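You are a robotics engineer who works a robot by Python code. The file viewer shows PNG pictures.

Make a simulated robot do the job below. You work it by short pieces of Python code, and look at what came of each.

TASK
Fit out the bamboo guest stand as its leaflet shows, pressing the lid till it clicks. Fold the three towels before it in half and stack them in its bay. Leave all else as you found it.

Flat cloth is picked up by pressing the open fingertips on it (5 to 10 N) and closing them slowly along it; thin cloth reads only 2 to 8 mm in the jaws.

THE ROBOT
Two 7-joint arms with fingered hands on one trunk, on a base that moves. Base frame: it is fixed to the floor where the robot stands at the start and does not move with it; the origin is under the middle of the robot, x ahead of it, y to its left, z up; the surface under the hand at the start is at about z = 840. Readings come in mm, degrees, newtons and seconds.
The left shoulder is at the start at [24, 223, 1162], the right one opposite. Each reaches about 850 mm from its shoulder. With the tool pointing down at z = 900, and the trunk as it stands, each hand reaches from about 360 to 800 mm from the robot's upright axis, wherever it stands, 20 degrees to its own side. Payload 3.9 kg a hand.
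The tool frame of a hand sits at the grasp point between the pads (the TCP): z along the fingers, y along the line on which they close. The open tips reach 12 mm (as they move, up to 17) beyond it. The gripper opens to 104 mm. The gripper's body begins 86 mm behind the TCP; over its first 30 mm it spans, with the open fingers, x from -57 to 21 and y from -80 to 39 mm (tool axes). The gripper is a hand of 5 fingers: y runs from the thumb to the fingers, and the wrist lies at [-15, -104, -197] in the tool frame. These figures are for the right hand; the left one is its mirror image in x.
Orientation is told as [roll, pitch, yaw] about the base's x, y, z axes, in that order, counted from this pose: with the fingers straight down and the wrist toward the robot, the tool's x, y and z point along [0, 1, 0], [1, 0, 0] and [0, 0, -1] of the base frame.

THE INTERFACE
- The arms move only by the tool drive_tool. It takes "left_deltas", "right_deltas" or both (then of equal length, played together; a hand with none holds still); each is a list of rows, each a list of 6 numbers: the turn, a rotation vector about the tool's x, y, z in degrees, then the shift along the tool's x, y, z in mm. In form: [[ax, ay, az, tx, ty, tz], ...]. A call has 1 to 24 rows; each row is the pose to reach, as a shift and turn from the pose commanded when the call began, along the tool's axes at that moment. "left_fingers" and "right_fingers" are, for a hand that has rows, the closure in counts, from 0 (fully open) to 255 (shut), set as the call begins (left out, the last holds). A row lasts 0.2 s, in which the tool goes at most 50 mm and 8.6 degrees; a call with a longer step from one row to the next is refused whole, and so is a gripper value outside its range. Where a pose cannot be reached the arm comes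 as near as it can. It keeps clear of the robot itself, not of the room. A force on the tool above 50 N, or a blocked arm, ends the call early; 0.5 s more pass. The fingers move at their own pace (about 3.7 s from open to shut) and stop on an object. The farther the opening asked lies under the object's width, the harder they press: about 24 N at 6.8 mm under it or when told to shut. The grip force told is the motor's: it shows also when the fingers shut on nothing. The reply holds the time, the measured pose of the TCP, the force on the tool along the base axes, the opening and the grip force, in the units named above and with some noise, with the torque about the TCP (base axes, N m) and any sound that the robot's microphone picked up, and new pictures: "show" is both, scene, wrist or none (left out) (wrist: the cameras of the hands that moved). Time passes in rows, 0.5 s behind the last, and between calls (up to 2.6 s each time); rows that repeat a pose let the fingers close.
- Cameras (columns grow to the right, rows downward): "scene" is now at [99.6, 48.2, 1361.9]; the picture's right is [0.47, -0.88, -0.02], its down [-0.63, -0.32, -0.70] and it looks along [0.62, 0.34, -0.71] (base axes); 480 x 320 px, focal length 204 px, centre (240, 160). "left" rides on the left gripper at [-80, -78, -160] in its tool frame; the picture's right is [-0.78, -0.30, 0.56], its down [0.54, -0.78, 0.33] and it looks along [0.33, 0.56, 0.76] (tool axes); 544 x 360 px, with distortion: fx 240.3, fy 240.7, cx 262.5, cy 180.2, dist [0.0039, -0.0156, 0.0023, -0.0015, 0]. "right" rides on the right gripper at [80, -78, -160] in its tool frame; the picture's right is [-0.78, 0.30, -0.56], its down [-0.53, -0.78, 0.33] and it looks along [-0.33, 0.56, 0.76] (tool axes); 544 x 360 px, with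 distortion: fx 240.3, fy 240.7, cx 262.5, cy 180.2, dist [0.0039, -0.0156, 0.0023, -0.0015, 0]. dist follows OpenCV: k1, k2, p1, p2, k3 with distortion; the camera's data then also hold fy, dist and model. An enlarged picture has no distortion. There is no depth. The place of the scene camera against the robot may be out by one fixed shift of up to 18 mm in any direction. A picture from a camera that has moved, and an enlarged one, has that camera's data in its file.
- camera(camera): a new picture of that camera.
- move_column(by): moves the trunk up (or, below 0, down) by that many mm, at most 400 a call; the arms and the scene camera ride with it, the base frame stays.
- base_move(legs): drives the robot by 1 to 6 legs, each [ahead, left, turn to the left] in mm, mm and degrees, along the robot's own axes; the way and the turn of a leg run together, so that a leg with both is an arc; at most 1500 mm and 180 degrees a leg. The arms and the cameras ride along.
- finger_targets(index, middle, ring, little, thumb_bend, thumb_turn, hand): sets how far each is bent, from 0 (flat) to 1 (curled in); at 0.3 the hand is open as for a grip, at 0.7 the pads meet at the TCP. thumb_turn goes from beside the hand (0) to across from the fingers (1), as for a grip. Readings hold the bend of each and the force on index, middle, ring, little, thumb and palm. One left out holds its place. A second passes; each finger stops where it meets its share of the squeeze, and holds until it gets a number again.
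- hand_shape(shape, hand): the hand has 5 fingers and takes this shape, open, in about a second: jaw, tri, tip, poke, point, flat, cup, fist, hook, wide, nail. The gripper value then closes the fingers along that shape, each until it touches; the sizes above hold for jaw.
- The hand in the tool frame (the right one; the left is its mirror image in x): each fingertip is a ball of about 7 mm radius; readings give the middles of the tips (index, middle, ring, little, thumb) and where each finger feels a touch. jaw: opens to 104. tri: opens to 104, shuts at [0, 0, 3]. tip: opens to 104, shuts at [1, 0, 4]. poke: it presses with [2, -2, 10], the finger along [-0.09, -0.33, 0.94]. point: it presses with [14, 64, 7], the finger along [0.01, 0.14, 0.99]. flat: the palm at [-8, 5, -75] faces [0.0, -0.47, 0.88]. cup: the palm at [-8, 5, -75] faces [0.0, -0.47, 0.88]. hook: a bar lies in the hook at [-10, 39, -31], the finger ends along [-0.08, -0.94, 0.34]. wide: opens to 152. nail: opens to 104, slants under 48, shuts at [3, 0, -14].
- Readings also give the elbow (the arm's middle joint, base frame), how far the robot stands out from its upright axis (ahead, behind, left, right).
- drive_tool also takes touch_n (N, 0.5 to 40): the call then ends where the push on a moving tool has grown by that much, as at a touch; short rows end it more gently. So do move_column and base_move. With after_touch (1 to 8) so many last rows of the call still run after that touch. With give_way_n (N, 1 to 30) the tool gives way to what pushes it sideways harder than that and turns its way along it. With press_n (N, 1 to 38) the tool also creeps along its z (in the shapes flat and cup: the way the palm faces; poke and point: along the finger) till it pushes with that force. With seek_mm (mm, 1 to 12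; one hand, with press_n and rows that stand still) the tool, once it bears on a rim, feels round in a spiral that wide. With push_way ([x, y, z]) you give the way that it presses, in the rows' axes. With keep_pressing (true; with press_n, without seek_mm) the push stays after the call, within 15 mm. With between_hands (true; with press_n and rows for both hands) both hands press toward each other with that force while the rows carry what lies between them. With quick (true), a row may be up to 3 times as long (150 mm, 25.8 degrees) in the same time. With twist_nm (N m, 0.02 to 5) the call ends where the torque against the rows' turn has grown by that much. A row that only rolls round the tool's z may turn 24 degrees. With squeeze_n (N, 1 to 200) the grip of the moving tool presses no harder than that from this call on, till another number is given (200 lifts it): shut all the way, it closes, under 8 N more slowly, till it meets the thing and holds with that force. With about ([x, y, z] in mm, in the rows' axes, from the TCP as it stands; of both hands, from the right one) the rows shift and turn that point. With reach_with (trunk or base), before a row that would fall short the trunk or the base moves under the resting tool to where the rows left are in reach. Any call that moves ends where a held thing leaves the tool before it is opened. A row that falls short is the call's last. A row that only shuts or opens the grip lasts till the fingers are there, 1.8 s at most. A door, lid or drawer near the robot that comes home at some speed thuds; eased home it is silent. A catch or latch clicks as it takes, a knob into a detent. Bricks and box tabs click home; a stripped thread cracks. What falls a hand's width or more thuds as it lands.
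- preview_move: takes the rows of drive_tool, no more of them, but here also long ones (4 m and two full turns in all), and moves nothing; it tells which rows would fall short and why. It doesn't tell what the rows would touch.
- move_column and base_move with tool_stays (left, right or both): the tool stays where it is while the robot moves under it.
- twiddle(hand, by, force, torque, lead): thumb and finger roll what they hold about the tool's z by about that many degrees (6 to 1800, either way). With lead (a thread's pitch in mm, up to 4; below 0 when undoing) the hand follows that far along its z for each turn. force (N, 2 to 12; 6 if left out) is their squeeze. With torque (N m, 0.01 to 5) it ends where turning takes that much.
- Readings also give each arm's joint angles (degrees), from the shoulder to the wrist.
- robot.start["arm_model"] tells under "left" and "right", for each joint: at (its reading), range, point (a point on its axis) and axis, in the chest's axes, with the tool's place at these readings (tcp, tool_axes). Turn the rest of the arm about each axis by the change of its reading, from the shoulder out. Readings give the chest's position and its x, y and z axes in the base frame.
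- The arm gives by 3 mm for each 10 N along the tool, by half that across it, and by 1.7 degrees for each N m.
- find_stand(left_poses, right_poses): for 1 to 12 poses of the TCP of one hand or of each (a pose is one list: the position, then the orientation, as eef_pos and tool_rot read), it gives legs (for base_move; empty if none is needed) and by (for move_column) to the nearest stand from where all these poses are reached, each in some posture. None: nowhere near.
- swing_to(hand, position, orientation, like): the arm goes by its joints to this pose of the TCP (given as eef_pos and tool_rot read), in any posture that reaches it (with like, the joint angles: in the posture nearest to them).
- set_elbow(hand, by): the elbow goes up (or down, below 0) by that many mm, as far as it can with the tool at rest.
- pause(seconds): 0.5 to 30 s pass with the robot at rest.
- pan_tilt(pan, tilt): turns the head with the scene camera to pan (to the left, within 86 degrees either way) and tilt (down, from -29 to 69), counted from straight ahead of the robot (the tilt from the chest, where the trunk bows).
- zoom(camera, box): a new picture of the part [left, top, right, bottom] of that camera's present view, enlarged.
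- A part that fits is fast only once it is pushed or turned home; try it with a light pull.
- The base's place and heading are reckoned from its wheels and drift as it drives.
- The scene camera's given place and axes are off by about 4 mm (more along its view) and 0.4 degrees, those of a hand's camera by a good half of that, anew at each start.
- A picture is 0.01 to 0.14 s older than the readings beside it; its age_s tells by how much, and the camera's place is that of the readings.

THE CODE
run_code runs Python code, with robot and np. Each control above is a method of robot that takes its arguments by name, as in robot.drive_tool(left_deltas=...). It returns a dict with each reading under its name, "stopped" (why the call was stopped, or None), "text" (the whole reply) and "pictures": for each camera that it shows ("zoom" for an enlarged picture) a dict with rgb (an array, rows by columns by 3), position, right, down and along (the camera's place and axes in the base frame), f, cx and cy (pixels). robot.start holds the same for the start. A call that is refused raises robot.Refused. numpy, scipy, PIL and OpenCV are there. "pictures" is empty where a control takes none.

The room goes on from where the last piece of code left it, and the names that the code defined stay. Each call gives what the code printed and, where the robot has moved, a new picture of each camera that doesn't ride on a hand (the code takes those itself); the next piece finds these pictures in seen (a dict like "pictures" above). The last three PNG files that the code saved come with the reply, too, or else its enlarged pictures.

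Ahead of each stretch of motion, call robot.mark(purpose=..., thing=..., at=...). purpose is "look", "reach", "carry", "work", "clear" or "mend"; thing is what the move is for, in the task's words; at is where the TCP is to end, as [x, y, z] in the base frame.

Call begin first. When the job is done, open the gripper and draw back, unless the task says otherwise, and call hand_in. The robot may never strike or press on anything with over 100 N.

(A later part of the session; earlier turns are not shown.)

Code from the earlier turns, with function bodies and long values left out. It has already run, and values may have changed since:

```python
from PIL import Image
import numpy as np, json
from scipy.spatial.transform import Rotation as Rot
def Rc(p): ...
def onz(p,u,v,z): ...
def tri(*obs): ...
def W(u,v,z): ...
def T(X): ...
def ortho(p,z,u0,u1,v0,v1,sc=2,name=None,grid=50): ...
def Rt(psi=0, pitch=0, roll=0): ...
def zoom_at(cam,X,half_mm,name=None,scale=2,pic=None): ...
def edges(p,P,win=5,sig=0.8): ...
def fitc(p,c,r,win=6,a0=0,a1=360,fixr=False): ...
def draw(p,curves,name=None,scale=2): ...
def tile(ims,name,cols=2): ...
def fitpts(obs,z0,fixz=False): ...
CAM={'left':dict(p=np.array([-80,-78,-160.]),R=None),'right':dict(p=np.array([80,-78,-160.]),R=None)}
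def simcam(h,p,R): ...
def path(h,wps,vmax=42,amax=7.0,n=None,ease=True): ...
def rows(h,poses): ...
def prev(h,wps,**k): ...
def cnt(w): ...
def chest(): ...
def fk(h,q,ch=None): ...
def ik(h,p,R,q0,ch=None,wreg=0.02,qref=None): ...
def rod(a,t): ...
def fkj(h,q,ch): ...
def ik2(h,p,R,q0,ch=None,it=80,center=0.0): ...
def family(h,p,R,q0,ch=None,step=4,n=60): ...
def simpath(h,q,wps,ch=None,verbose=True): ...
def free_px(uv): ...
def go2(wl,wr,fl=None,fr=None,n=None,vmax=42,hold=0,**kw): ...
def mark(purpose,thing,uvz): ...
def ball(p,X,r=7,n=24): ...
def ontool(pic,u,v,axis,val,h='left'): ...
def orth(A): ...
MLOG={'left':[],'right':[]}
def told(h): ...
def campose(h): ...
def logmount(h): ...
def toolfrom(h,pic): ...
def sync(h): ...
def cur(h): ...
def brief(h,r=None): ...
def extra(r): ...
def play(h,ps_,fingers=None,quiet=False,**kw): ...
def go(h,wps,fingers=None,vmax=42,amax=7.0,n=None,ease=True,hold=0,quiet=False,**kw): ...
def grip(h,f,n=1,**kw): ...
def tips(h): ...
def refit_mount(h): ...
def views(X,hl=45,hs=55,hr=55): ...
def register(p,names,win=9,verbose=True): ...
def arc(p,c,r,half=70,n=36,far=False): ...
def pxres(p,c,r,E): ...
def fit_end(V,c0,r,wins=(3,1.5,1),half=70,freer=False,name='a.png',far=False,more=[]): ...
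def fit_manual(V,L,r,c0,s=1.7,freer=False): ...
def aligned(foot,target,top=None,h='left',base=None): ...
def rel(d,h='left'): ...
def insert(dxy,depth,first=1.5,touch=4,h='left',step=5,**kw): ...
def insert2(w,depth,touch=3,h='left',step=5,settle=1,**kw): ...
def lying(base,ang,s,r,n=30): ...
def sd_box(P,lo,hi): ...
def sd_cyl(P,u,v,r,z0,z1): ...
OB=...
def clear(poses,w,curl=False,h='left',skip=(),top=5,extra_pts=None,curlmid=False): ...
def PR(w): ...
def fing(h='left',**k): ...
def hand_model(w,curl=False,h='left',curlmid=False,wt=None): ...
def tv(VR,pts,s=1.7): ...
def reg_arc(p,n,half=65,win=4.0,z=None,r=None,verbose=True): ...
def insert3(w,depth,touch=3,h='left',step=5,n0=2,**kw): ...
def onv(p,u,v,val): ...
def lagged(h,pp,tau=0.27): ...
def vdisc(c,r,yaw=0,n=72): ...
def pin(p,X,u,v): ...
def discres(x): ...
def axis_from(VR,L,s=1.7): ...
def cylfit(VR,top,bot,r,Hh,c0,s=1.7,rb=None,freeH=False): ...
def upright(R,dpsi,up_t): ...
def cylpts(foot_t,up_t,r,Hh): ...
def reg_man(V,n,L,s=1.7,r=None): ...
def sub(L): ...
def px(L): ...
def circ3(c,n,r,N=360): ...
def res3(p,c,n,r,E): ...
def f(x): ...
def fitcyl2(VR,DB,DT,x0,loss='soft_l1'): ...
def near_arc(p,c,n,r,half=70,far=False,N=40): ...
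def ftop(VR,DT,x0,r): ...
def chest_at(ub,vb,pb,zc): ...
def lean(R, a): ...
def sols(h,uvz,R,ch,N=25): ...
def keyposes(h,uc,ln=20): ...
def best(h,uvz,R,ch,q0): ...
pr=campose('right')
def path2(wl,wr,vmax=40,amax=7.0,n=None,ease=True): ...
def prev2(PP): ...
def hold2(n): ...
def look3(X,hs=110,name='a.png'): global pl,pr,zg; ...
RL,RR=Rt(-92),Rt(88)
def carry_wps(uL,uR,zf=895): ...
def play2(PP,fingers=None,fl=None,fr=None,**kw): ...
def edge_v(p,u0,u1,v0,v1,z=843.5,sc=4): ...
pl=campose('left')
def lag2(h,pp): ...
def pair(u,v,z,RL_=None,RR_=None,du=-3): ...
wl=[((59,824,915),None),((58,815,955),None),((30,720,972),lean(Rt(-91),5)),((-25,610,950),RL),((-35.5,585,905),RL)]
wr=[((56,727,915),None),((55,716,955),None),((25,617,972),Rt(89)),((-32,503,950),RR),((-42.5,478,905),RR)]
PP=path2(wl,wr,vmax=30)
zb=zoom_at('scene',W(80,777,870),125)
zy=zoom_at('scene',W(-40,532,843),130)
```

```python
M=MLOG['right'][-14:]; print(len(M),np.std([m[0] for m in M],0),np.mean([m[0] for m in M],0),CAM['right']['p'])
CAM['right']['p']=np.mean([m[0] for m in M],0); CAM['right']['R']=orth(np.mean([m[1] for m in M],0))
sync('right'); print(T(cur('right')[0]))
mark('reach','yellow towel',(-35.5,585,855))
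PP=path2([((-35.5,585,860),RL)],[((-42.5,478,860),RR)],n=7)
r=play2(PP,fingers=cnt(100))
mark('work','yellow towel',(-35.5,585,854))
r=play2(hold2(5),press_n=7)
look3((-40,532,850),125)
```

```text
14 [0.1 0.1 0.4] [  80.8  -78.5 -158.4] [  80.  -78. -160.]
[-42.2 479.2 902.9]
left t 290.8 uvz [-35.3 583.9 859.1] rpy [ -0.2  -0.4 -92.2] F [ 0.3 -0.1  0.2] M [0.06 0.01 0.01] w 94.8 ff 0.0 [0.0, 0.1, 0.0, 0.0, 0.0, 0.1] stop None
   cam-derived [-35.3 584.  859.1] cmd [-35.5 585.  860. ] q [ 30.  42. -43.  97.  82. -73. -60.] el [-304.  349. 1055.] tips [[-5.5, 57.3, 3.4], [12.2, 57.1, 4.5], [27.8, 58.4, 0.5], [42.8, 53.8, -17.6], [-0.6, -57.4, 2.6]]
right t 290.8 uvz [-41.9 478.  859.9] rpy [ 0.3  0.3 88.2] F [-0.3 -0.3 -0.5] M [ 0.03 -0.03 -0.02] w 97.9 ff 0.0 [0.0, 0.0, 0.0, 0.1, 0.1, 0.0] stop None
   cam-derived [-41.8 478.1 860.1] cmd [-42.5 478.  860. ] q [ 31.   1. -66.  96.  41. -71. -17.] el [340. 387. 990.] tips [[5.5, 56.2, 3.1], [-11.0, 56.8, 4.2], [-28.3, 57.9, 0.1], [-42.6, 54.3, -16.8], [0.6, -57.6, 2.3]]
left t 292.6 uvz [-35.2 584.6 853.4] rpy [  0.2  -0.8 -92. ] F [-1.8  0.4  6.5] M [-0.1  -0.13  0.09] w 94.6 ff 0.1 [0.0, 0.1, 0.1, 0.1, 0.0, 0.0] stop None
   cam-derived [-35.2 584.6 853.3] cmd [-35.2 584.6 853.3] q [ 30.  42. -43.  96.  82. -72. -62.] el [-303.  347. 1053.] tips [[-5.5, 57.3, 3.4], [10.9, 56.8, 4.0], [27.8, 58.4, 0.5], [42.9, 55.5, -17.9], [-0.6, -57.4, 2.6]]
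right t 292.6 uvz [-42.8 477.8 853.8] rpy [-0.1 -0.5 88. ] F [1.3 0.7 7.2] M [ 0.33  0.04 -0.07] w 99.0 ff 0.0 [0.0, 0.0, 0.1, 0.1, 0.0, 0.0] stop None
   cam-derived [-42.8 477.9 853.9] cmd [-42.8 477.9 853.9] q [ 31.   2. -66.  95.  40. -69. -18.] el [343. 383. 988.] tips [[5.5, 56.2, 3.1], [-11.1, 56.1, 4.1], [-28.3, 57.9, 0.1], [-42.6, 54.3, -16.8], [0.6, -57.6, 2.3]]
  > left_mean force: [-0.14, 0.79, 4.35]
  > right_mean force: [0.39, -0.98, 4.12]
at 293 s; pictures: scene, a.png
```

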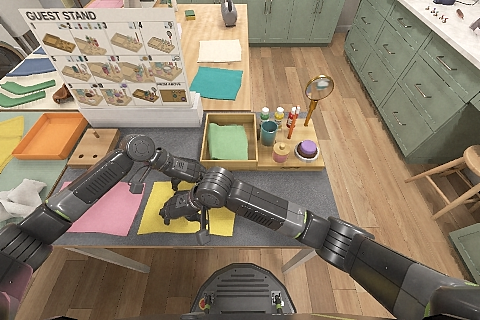

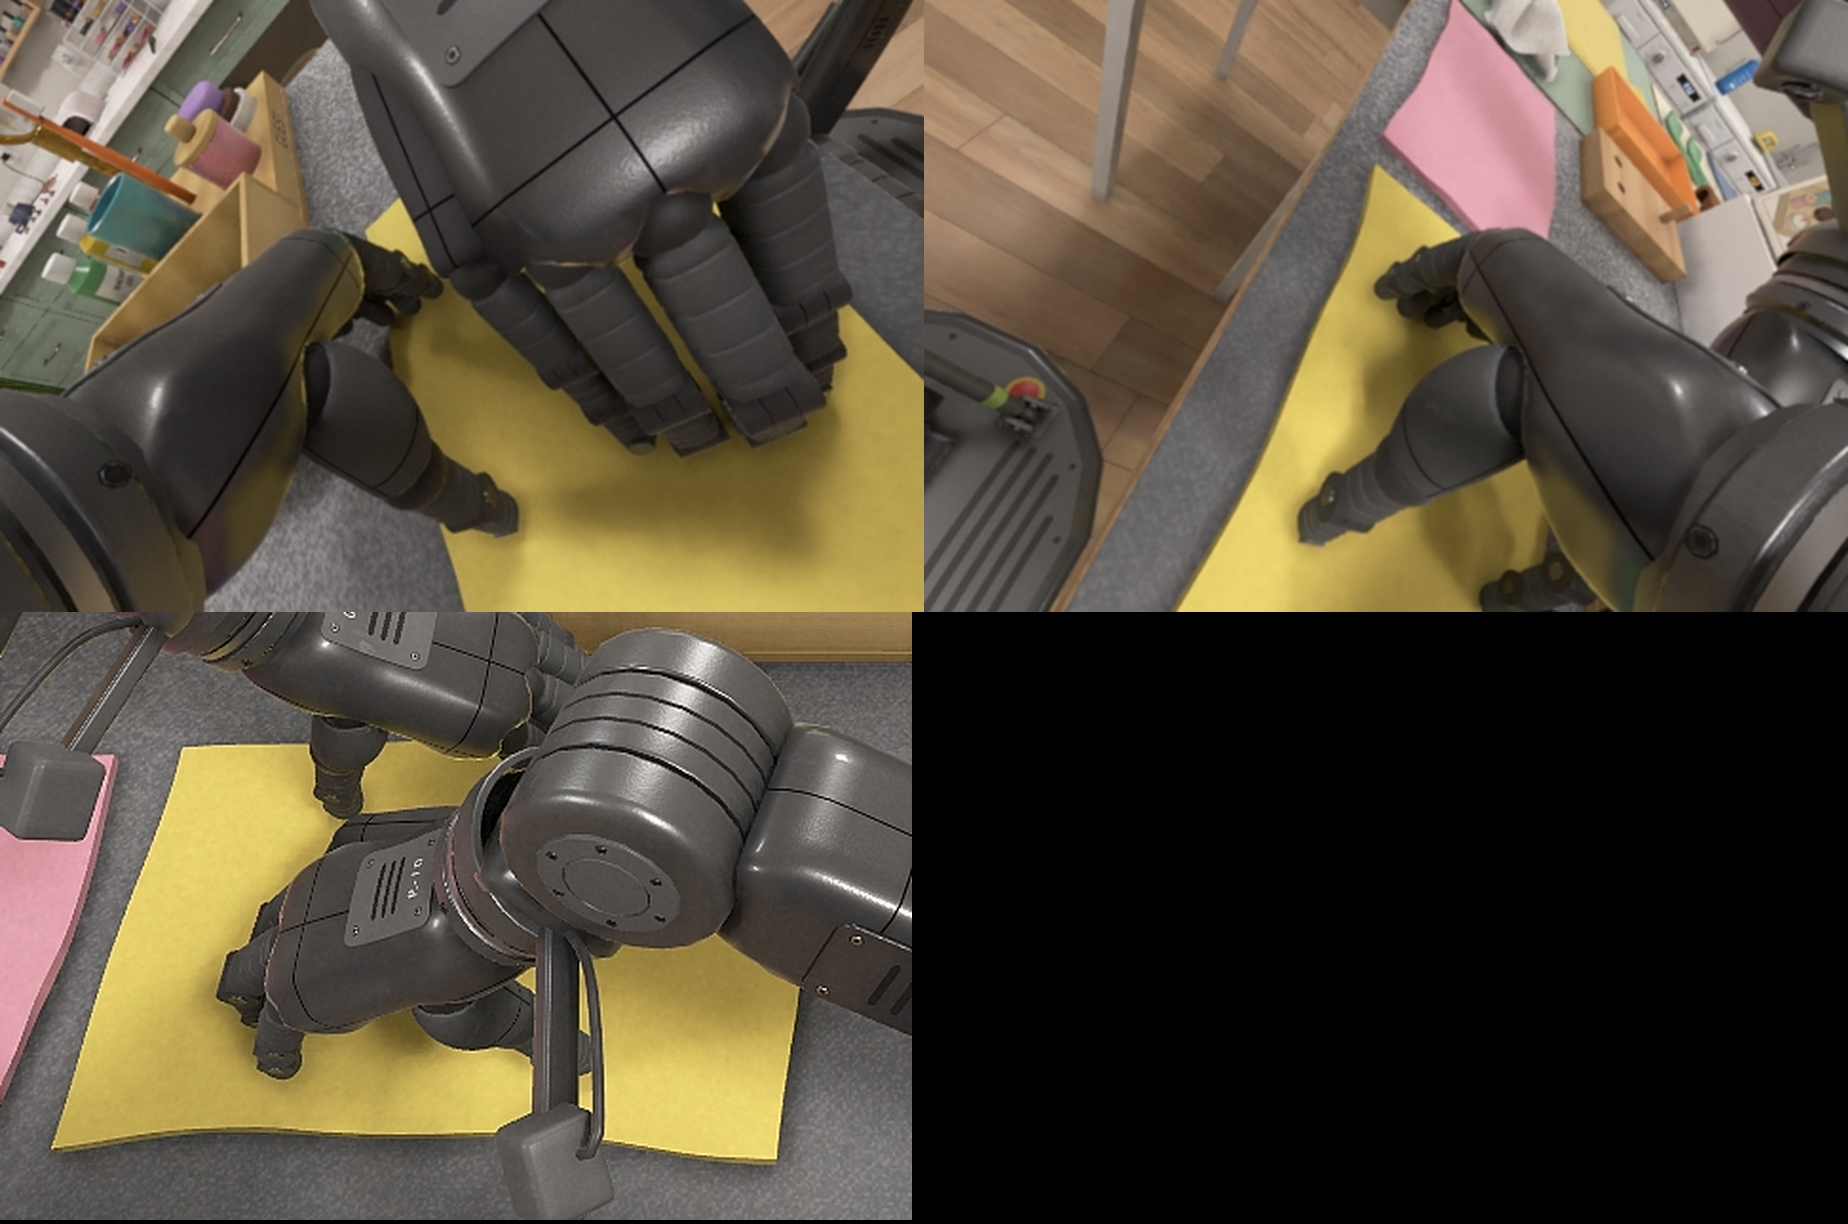

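```python
def tiltrows(n,a0,a1): return {h:[(cur(h)[0],cur(h)[1]@Rot.from_euler('x',a,degrees=True).as_matrix()) for a in np.linspace(a0,a1,n)] for h in ('left','right')}
r=play2(tiltrows(9,-0.5,-1.0),fingers=cnt(48),press_n=7,squeeze_n=8)
a=zoom_at('right',W(-42,475,860),80); b=zoom_at('left',W(-35,590,860),80); zg=zoom_at('scene',W(-40,532,850),125)
ortho(zg,843.5,-215,125,420,650,2.6,'t.png',grid=25)
tile([draw(p,[],scale=1.7) for p in (b,a)]+[draw(zg,[],scale=1.9),Image.open('t.png').copy()],'a.png')
```

```text
left t 294.9 uvz [-36.1 583.9 854.4] rpy [ -0.   -0.9 -92.1] F [-2.4  0.2  6.8] M [ 0.26  0.13 -0.01] w 53.7 ff 8.0 [0.0, 0.0, 0.0, 0.1, 0.0, 0.0] stop None
   cam-derived [-36.2 584.1 854.3] cmd [-36.2 584.1 854.3] q [ 30.  42. -43.  96.  82. -72. -62.] el [-304.  347. 1053.] tips [[-6.1, 23.0, 4.0], [10.3, 30.6, 2.6], [27.2, 25.1, 0.1], [43.2, 27.4, -12.1], [-0.4, -39.8, 2.8]]
right t 294.9 uvz [-42.  477.9 854.2] rpy [ 0.1 -0.8 88. ] F [ 1.9 -0.3  8. ] M [-0.17 -0.18 -0.01] w 61.2 ff 8.1 [0.0, 0.1, 0.0, 0.1, 0.0, 0.0] stop None
   cam-derived [-41.9 478.  854.4] cmd [-41.9 478.  854.4] q [ 31.   2. -66.  96.  41. -69. -18.] el [343. 382. 987.] tips [[6.1, 25.4, 4.1], [-11.3, 35.5, 4.0], [-26.7, 27.8, 1.1], [-42.7, 30.9, -12.3], [-0.2, -44.1, 3.7]]
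at 296 s; pictures: scene, t.png, a.png
```

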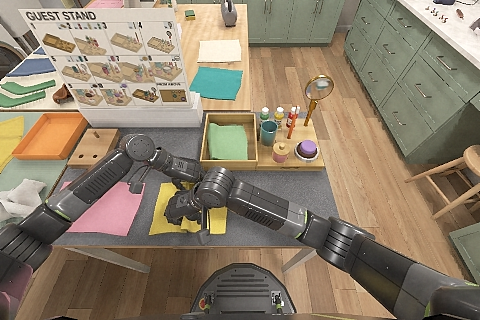

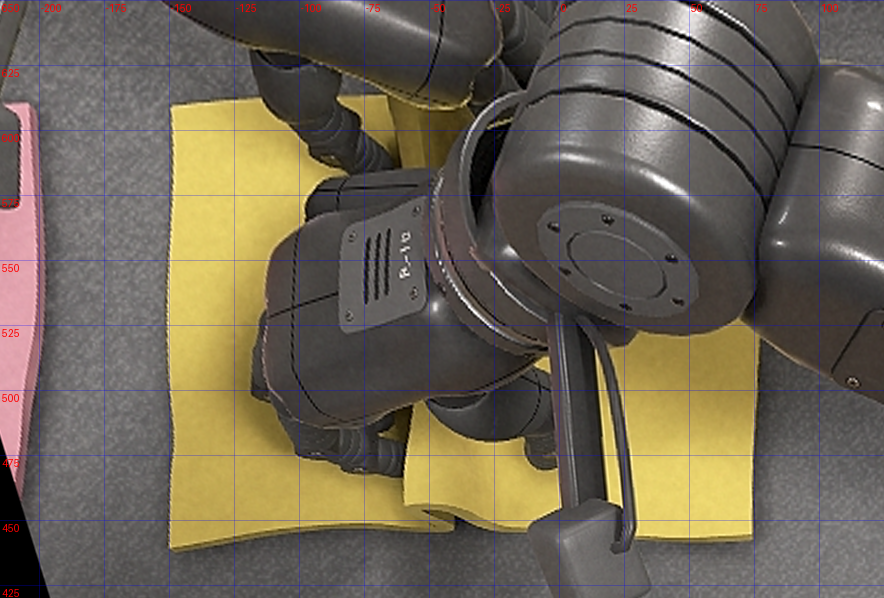

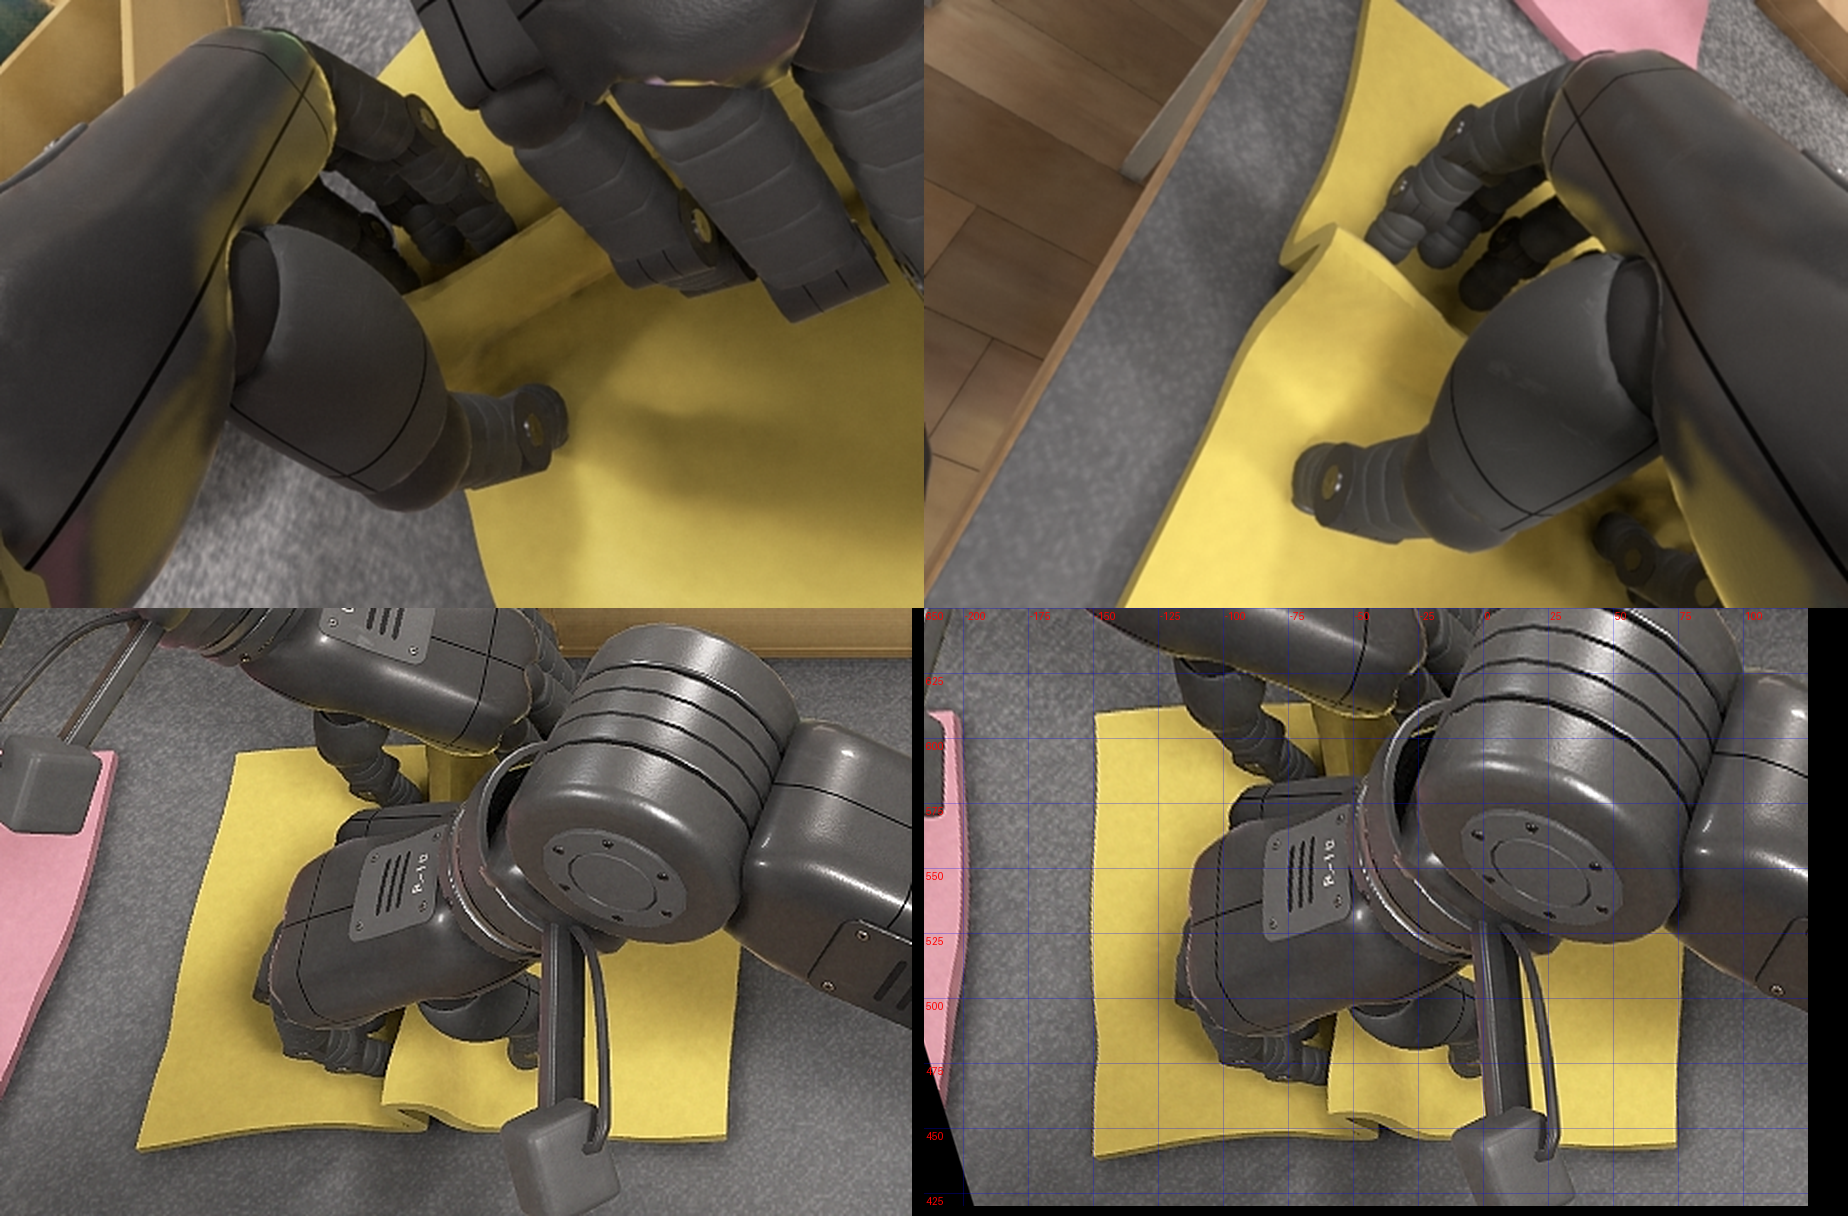

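```python
r=play2(tiltrows(6,0.4,0.4),fingers=cnt(26),press_n=5,squeeze_n=12)
a=zoom_at('right',W(-42,475,860),80); b=zoom_at('left',W(-35,590,860),80); zg=zoom_at('scene',W(-40,532,850),125)
def orth_im(p,z,u0,u1,v0,v1,sc,grid=25):
    ortho(p,z,u0,u1,v0,v1,sc,'/tmp/t.jpg',grid=grid); return Image.open('/tmp/t.jpg').copy()
tile([draw(p,[],scale=1.7) for p in (b,a)]+[draw(zg,[],scale=1.9),orth_im(zg,843.5,-215,125,420,650,2.6)],'a.png')
```

```text
left t 297.6 uvz [-33.3 583.9 854.4] rpy [  0.1  -1.1 -92.3] F [ 3.9 -0.2  6.9] M [ 0.01 -0.01 -0.04] w 12.8 ff 0.2 [0.0, 0.0, 0.1, 0.0, 0.0, 0.1] stop None
   cam-derived [-33.2 583.9 854.2] cmd [-33.2 583.9 854.2] q [ 30.  42. -43.  96.  82. -72. -62.] el [-303.  347. 1052.] tips [[-6.2, 3.8, 2.6], [10.6, 13.0, 3.8], [27.0, 3.1, -1.0], [42.8, 5.5, -12.0], [-0.2, -17.9, 2.0]]
right t 297.6 uvz [-44.4 477.5 854.5] rpy [-0.1 -1.1 88.5] F [-3.9 -0.2  6.3] M [ 0.08 -0.07  0.  ] w 11.4 ff 0.7 [0.1, 0.0, 0.0, 0.0, 0.0, 0.0] stop None
   cam-derived [-44.3 477.5 855. ] cmd [-44.3 477.5 855. ] q [ 31.   2. -66.  95.  41. -69. -18.] el [342. 383. 988.] tips [[5.5, 3.8, 3.9], [-10.0, 11.8, 4.3], [-27.4, 4.1, 0.1], [-41.6, 3.5, -12.3], [1.3, -17.9, 2.4]]
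  > left_mean force: [1.18, -2.43, 4.86]
  > right_mean force: [-0.99, 1.64, 4.88]
at 298 s; pictures: scene, a.png
```

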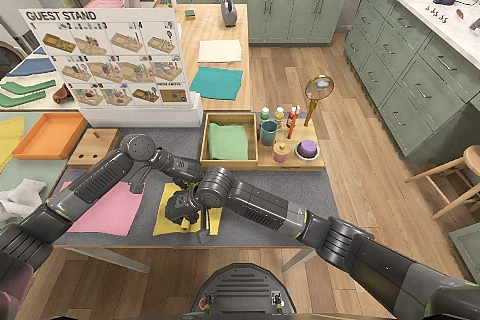

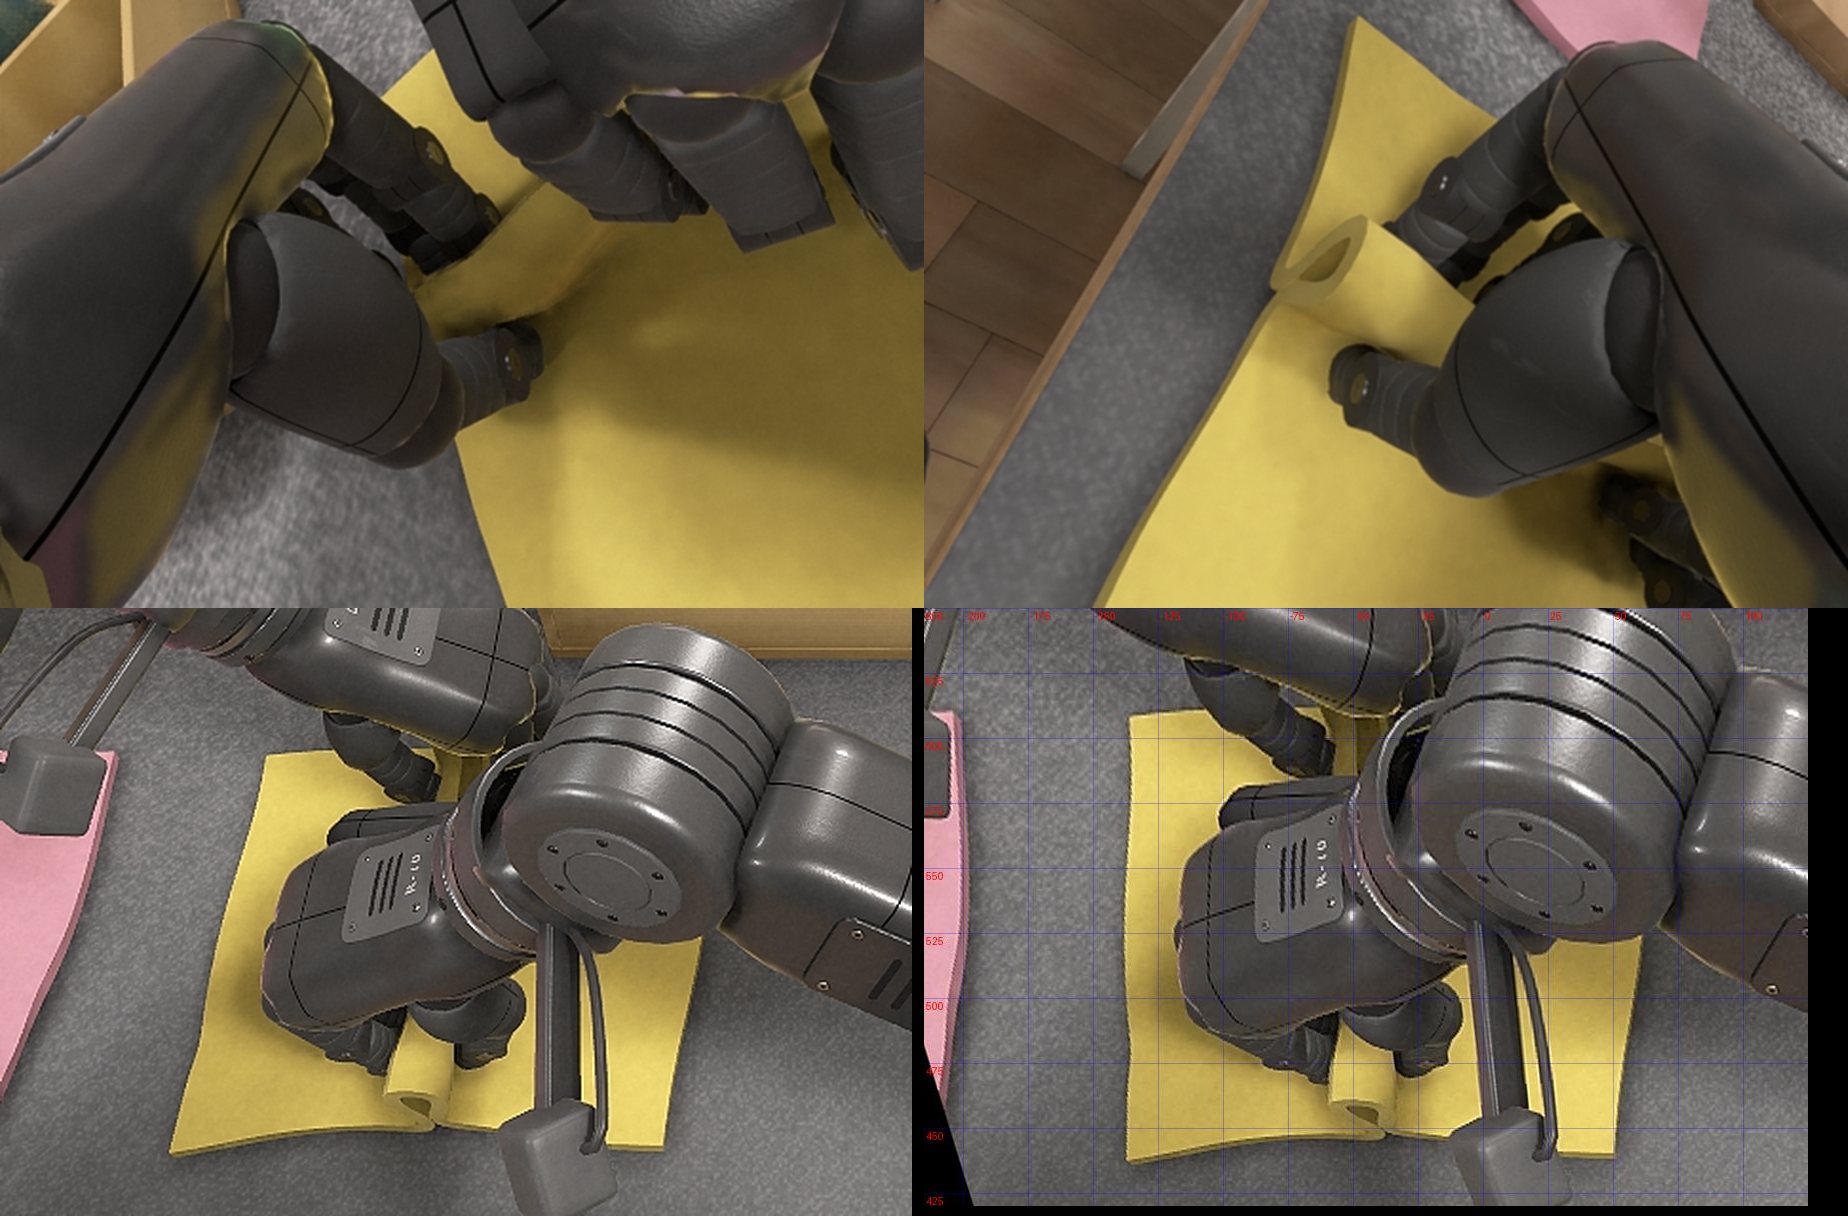

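```python
print('far right corner',T(onz(b,385/1.7,92/1.7,843.5)))
r=play2(hold2(3),fingers=255,press_n=3,squeeze_n=8)
pL=T(cur('left')[0]); pR=T(cur('right')[0])
mark('work','yellow towel',(-30,585,1000))
PP=path2([((pL[0]-1,pL[1],900),RL),((-30,585,1000),Rt(-90))],[((pR[0]+1,pR[1],900),RR),((-38,478.5,1000),Rt(90))],n=9)
r=play2(PP)
look3((-35,532,950),120)
```

```text
far right corner [ 63.9 599.9 843.5]
left t 299.4 uvz [-34.5 584.2 855.1] rpy [  0.   -0.8 -92.1] F [1.5 0.2 3.3] M [0.07 0.02 0.02] w 1.3 ff 7.9 [0.0, 0.0, 0.0, 0.0, 0.0, 0.1] stop None
   cam-derived [-34.6 584.4 855.1] cmd [-34.6 584.4 855.1] q [ 30.  42. -43.  96.  82. -72. -61.] el [-303.  347. 1053.] tips [[-5.6, 1.8, 4.1], [10.5, 3.8, 2.3], [27.5, 0.7, 0.2], [42.0, 2.1, -12.5], [-0.5, -14.7, 3.2]]
right t 299.4 uvz [-43.2 477.4 855.2] rpy [ 0.1 -0.8 88.4] F [-1.4 -0.9  4.4] M [-0.03 -0.09 -0.04] w 1.1 ff 8.2 [0.0, 0.0, 0.0, 0.2, 0.0, 0.0] stop None
   cam-derived [-43.2 477.5 855.3] cmd [-43.2 477.5 855.3] q [ 31.   2. -66.  96.  41. -69. -18.] el [342. 383. 988.] tips [[5.2, 2.2, 3.7], [-10.6, 2.6, 2.8], [-27.9, 0.3, 0.9], [-42.9, 2.6, -11.2], [0.3, -16.0, 2.5]]
  > left_mean force: [0.89, -1.68, 3.63]
  > right_mean force: [-1.04, 0.88, 4.5]
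left t 301.6 uvz [-30.5 585.3 998.9] rpy [  0.    0.  -89.9] F [ 0.5 -0.3  0. ] M [0.07 0.02 0.01] w 0.0 ff 7.9 [0.1, 0.0, 0.0, 0.0, 0.1, 0.0] stop None
   cam-derived [-30.6 585.6 998.5] cmd [ -30.  585. 1000.] q [ 42.  45. -38. 109.  88. -84. -42.] el [-318.  381. 1098.] tips [[-6.6, 2.1, 4.1], [10.7, 3.6, 3.4], [27.5, 0.7, 0.2], [42.0, 2.1, -12.5], [-0.5, -14.7, 3.2]]
right t 301.6 uvz [-37.8 478.6 998.2] rpy [ 0.1  0.4 89.5] F [-0.2 -0.3 -0.5] M [ 0.03 -0.05 -0.04] w 0.9 ff 7.9 [0.0, 0.0, 0.0, 0.0, 0.0, 0.0] stop None
   cam-derived [-37.7 478.9 998.2] cmd [ -38.   478.5 1000. ] q [ 45.  -2. -61. 107.  51. -87.  -5.] el [ 324.  446. 1042.] tips [[5.2, 2.2, 3.7], [-10.6, 2.0, 3.7], [-27.9, 0.3, 0.9], [-42.9, 2.6, -11.2], [0.3, -16.0, 2.5]]
at 302 s; pictures: scene, a.png
```

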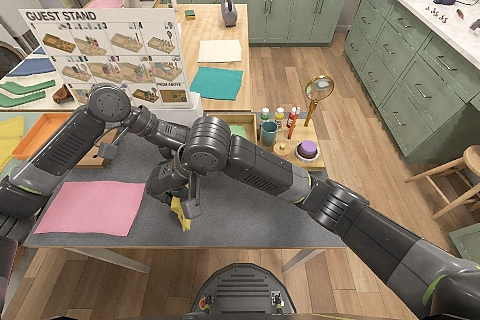

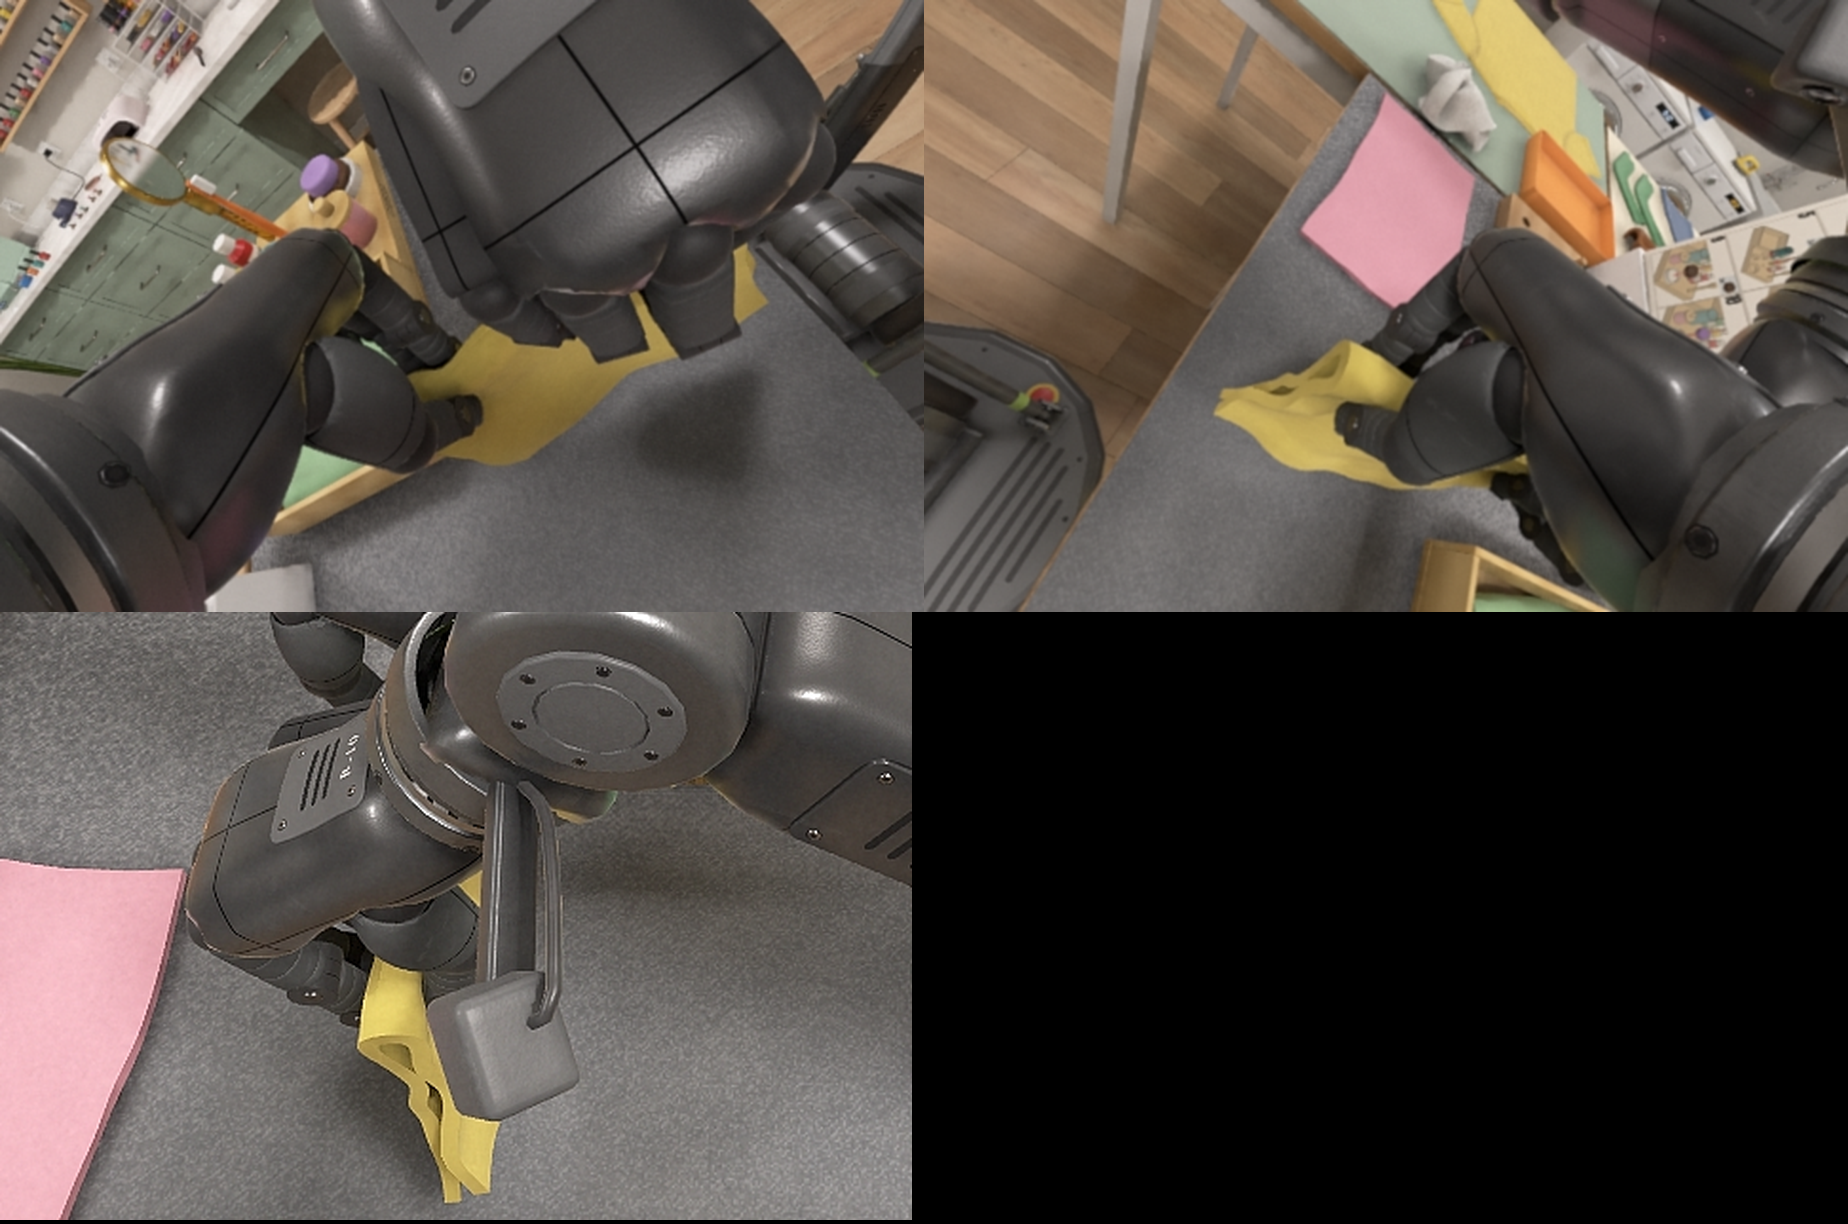

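```python
X,e=tri((pr,291/1.7,412/1.7),(zg,488/1.9,(1192-612)/1.9)); print('near corner, right layer',T(X),e)
X,e=tri((pr,300/1.7,390/1.7),(zg,452/1.9,(1202-612)/1.9)); print('near corner, left layer',T(X),e)
for uv in ((440,458),(505,465)): print('far edge at z=903',T(onz(pl,uv[0]/1.7,uv[1]/1.7,903)))
dv=106.5
def pair(u,v,z,RL_=None,RR_=None,du=-14): return ((u,v,z),RL_),((u+du,v-dv,z),RR_)
LL,LR=lean(Rt(-90),14),lean(Rt(90),3)
W1=[pair(-15,600,1026),pair(8,700,1032),pair(18,812,1026,LL,LR),pair(18,826,1005),pair(18,826,985)]
arcw=[pair(45,826,962),pair(75,826,940),pair(100,826,915),pair(118,826,892)]
PP=path2([w[0] for w in W1],[w[1] for w in W1],vmax=26); print(len(PP['left']))
for h in PP: clear(lagged(h,PP[h]),10,h=h,top=3)
for i,h in enumerate(('left','right')):
    ps_=[(W(*w[i][0]),(LL,LR)[i]) for w in arcw]; clear(ps_,10,h=h,top=3); clear(ps_[-1:],62,h=h,top=3)
Q=path2([w[0] for w in W1+arcw],[w[1] for w in W1+arcw],vmax=40); prev2(Q)
```

```text
near corner, right layer [-22.5 444.1 882.5] [1.0, 1.0]
near corner, left layer [-42.7 446.3 860.2] [0.4, 0.4]
far edge at z=903 [-29.1 662.9 903. ]
far edge at z=903 [-52.5 617.6 903. ]
13
clearance [((37.5, 'wrist', 85), 'leaflet3'), ((56.0, 'wrist', 85), 'leaflet2'), ((61.8, 'thumb', 85), 'leaflet1')]
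clearance [((72.4, 'index', 85), 'wallL'), ((83.9, 'index', 85), 'wallF'), ((110.3, 'little', 85), 'leaflet2')]
clearance [((15.4, 'middle', 3), 'wallR'), ((16.7, 'little', 3), 'wallB'), ((28.5, 'ring', 3), 'green')]
clearance [((-0.9, 'middle', 0), 'wallR'), ((15.0, 'ring', 0), 'green'), ((16.7, 'little', 0), 'wallB')]
clearance [((27.3, 'thumb', 3), 'wallR'), ((34.5, 'index', 3), 'floor'), ((35.2, 'index', 3), 'wallF')]
clearance [((9.9, 'thumb', 0), 'wallR'), ((29.2, 'thumb', 0), 'deck'), ((34.5, 'index', 0), 'floor')]
12 every row is in reach
at 303 s; pictures: scene
```

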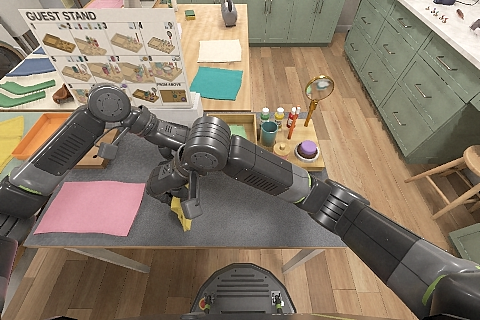

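```python
W1=[pair(-29,610,1022,du=-11),pair(-27,740,1030),pair(-25,815,1020,LL,LR),pair(-22,826,996)]
PP=path2([w[0] for w in W1],[w[1] for w in W1],vmax=26); print(len(PP['left']))
for h in PP: clear(lagged(h,PP[h]),10,h=h,top=2)
prev2(PP)
mark('carry','yellow towel',(-22,826,996))
r=play2(PP)
look3((20,777,920),130)
```

```text
12
clearance [((33.2, 'little', 79), 'leaflet2'), ((37.9, 'wrist', 79), 'leaflet3')]
clearance [((84.6, 'thumb', 79), 'wallL'), ((97.2, 'thumb', 79), 'wallF')]
12 every row is in reach
left t 306.7 uvz [-22.5 826.9 993.3] rpy [ 13.6  -0.1 -90. ] F [ 0.7 -1.9  0.7] M [ 0.11 -0.01  0.06] w 0.0 ff 8.0 [0.0, 0.0, 0.1, 0.1, 0.0, 0.0] stop None
   cam-derived [-22.6 826.7 993.3] cmd [-22. 826. 996.] q [ 66.  20. -44.  49.  80. -78. -79.] el [-195.  499. 1151.] tips [[-6.6, 2.1, 4.1], [10.7, 3.6, 3.4], [27.5, 0.7, 0.2], [42.0, 2.1, -12.5], [-0.5, -14.7, 3.2]]
right t 306.7 uvz [-34.4 720.2 994.3] rpy [-2.9  0.2 89.7] F [-0.5  0.8 -0.4] M [-0.02 -0.07 -0.02] w 0.9 ff 8.1 [0.0, 0.0, 0.0, 0.0, 0.0, 0.0] stop None
   cam-derived [-34.7 719.9 993.9] cmd [-36.  719.5 996. ] q [ 77.  -5. -80.  50.  95. -60. -43.] el [ 303.  526. 1199.] tips [[5.2, 2.2, 3.7], [-10.6, 2.0, 3.7], [-27.9, 0.3, 0.9], [-42.9, 2.6, -11.2], [0.3, -16.0, 2.5]]
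at 307 s; pictures: scene, a.png
```

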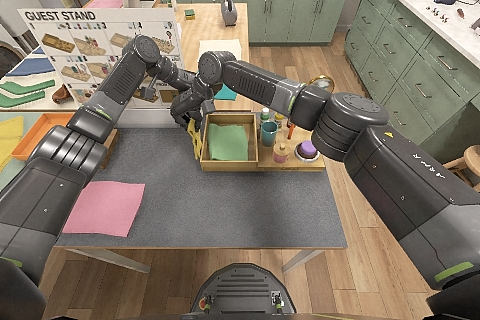

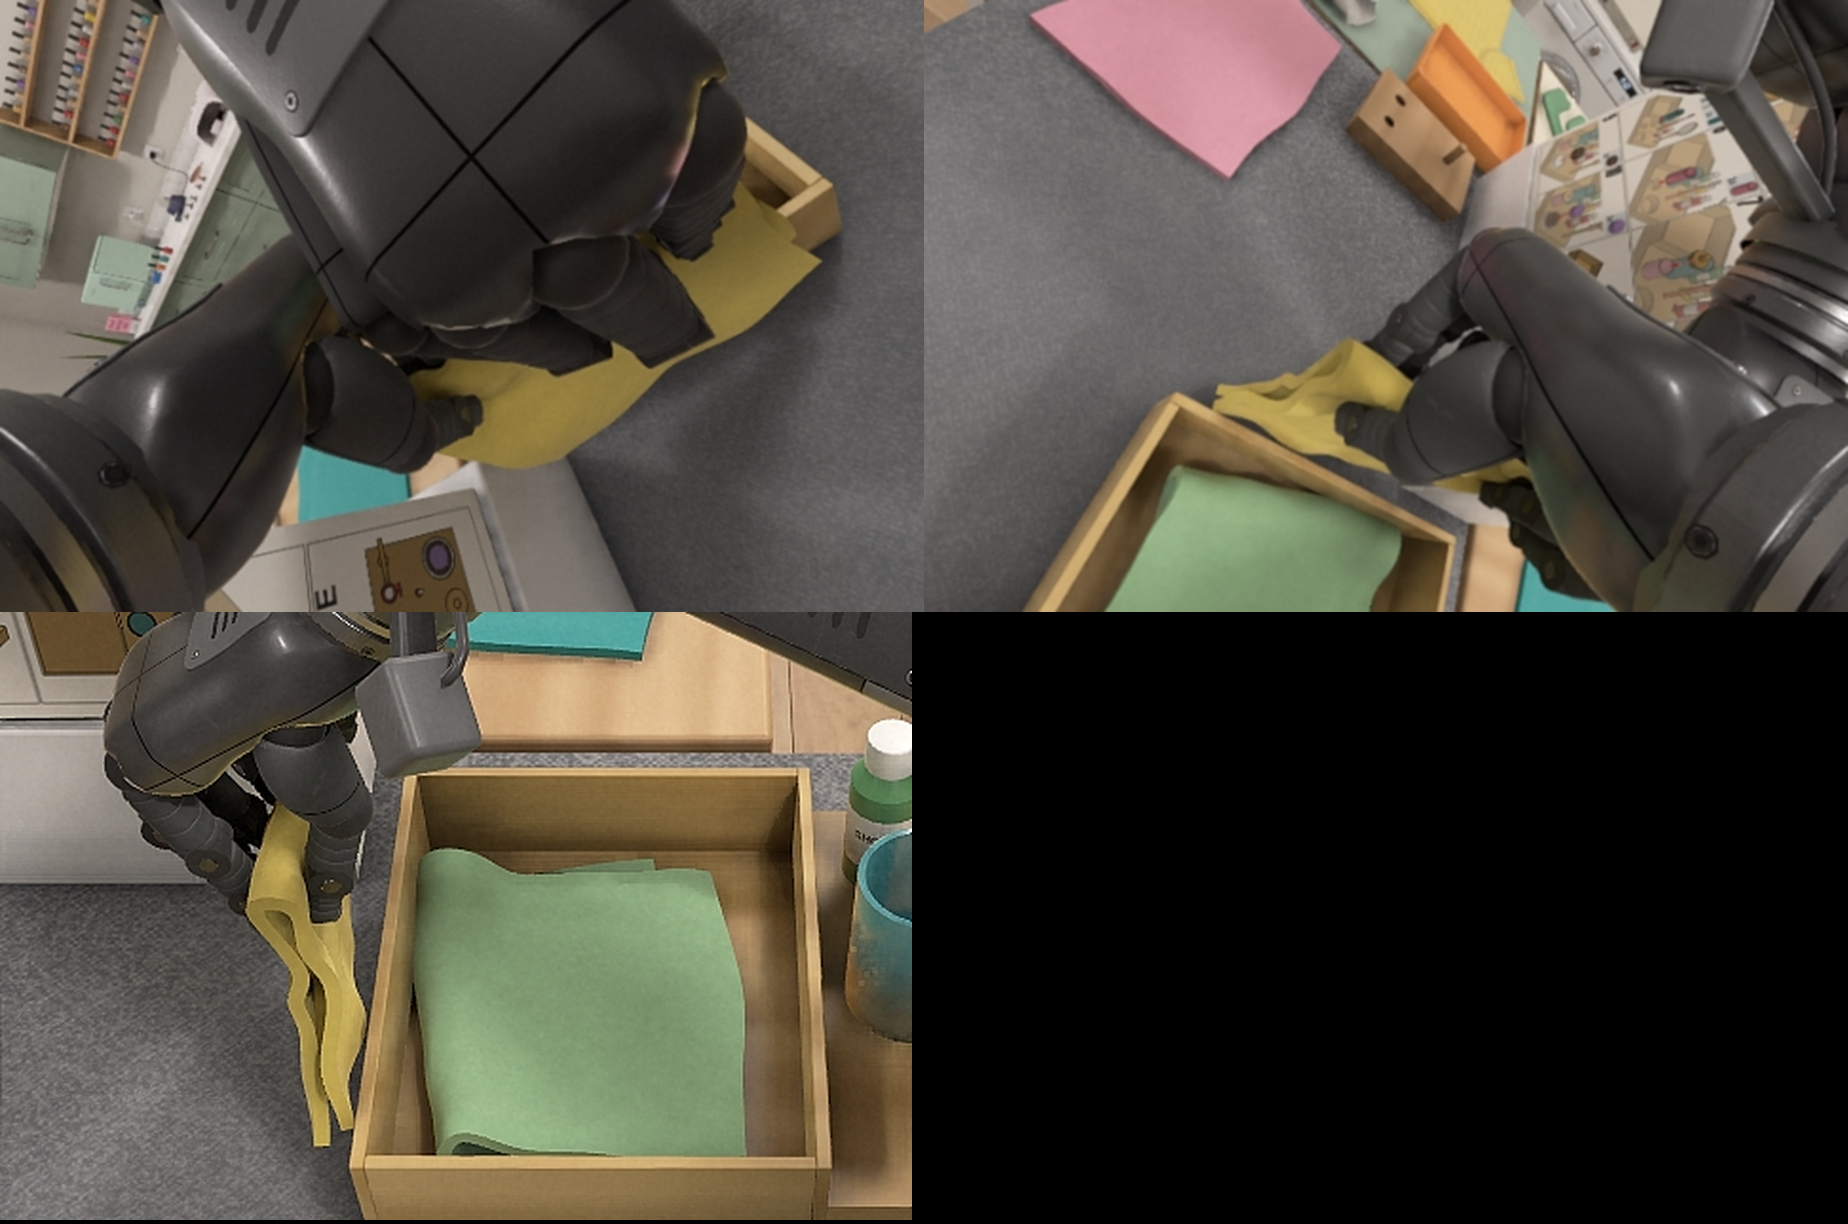

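```python
X,e=tri((pl,821/1.7,262/1.7),(pr,294/1.7,386/1.7),(zg,316/1.9,(1145-612)/1.9)); print('near, left layer',T(X),e)
X,e=tri((pl,797/1.7,235/1.7),(pr,289/1.7,405/1.7),(zg,342/1.9,(1130-612)/1.9)); print('near, right layer',T(X),e)
X,e=tri((pl,832/1.7,182/1.7),(pr,250/1.7,392/1.7),(zg,349/1.9,(1167-612)/1.9)); print('bay front-left outer top',T(X),e)
b=zoom_at('left',W(-28,850,920),70,'b.png',2)
```

```text
near, left layer [-32.8 683.8 883.3] [1.4, 0.8, 2.0]
near, right layer [-19.6 684.  894. ] [1.0, 1.7, 2.7]
bay front-left outer top [-13.  660.7 902.5] [2.6, 0.4, 2.8]
at 307 s; pictures: b.png
```

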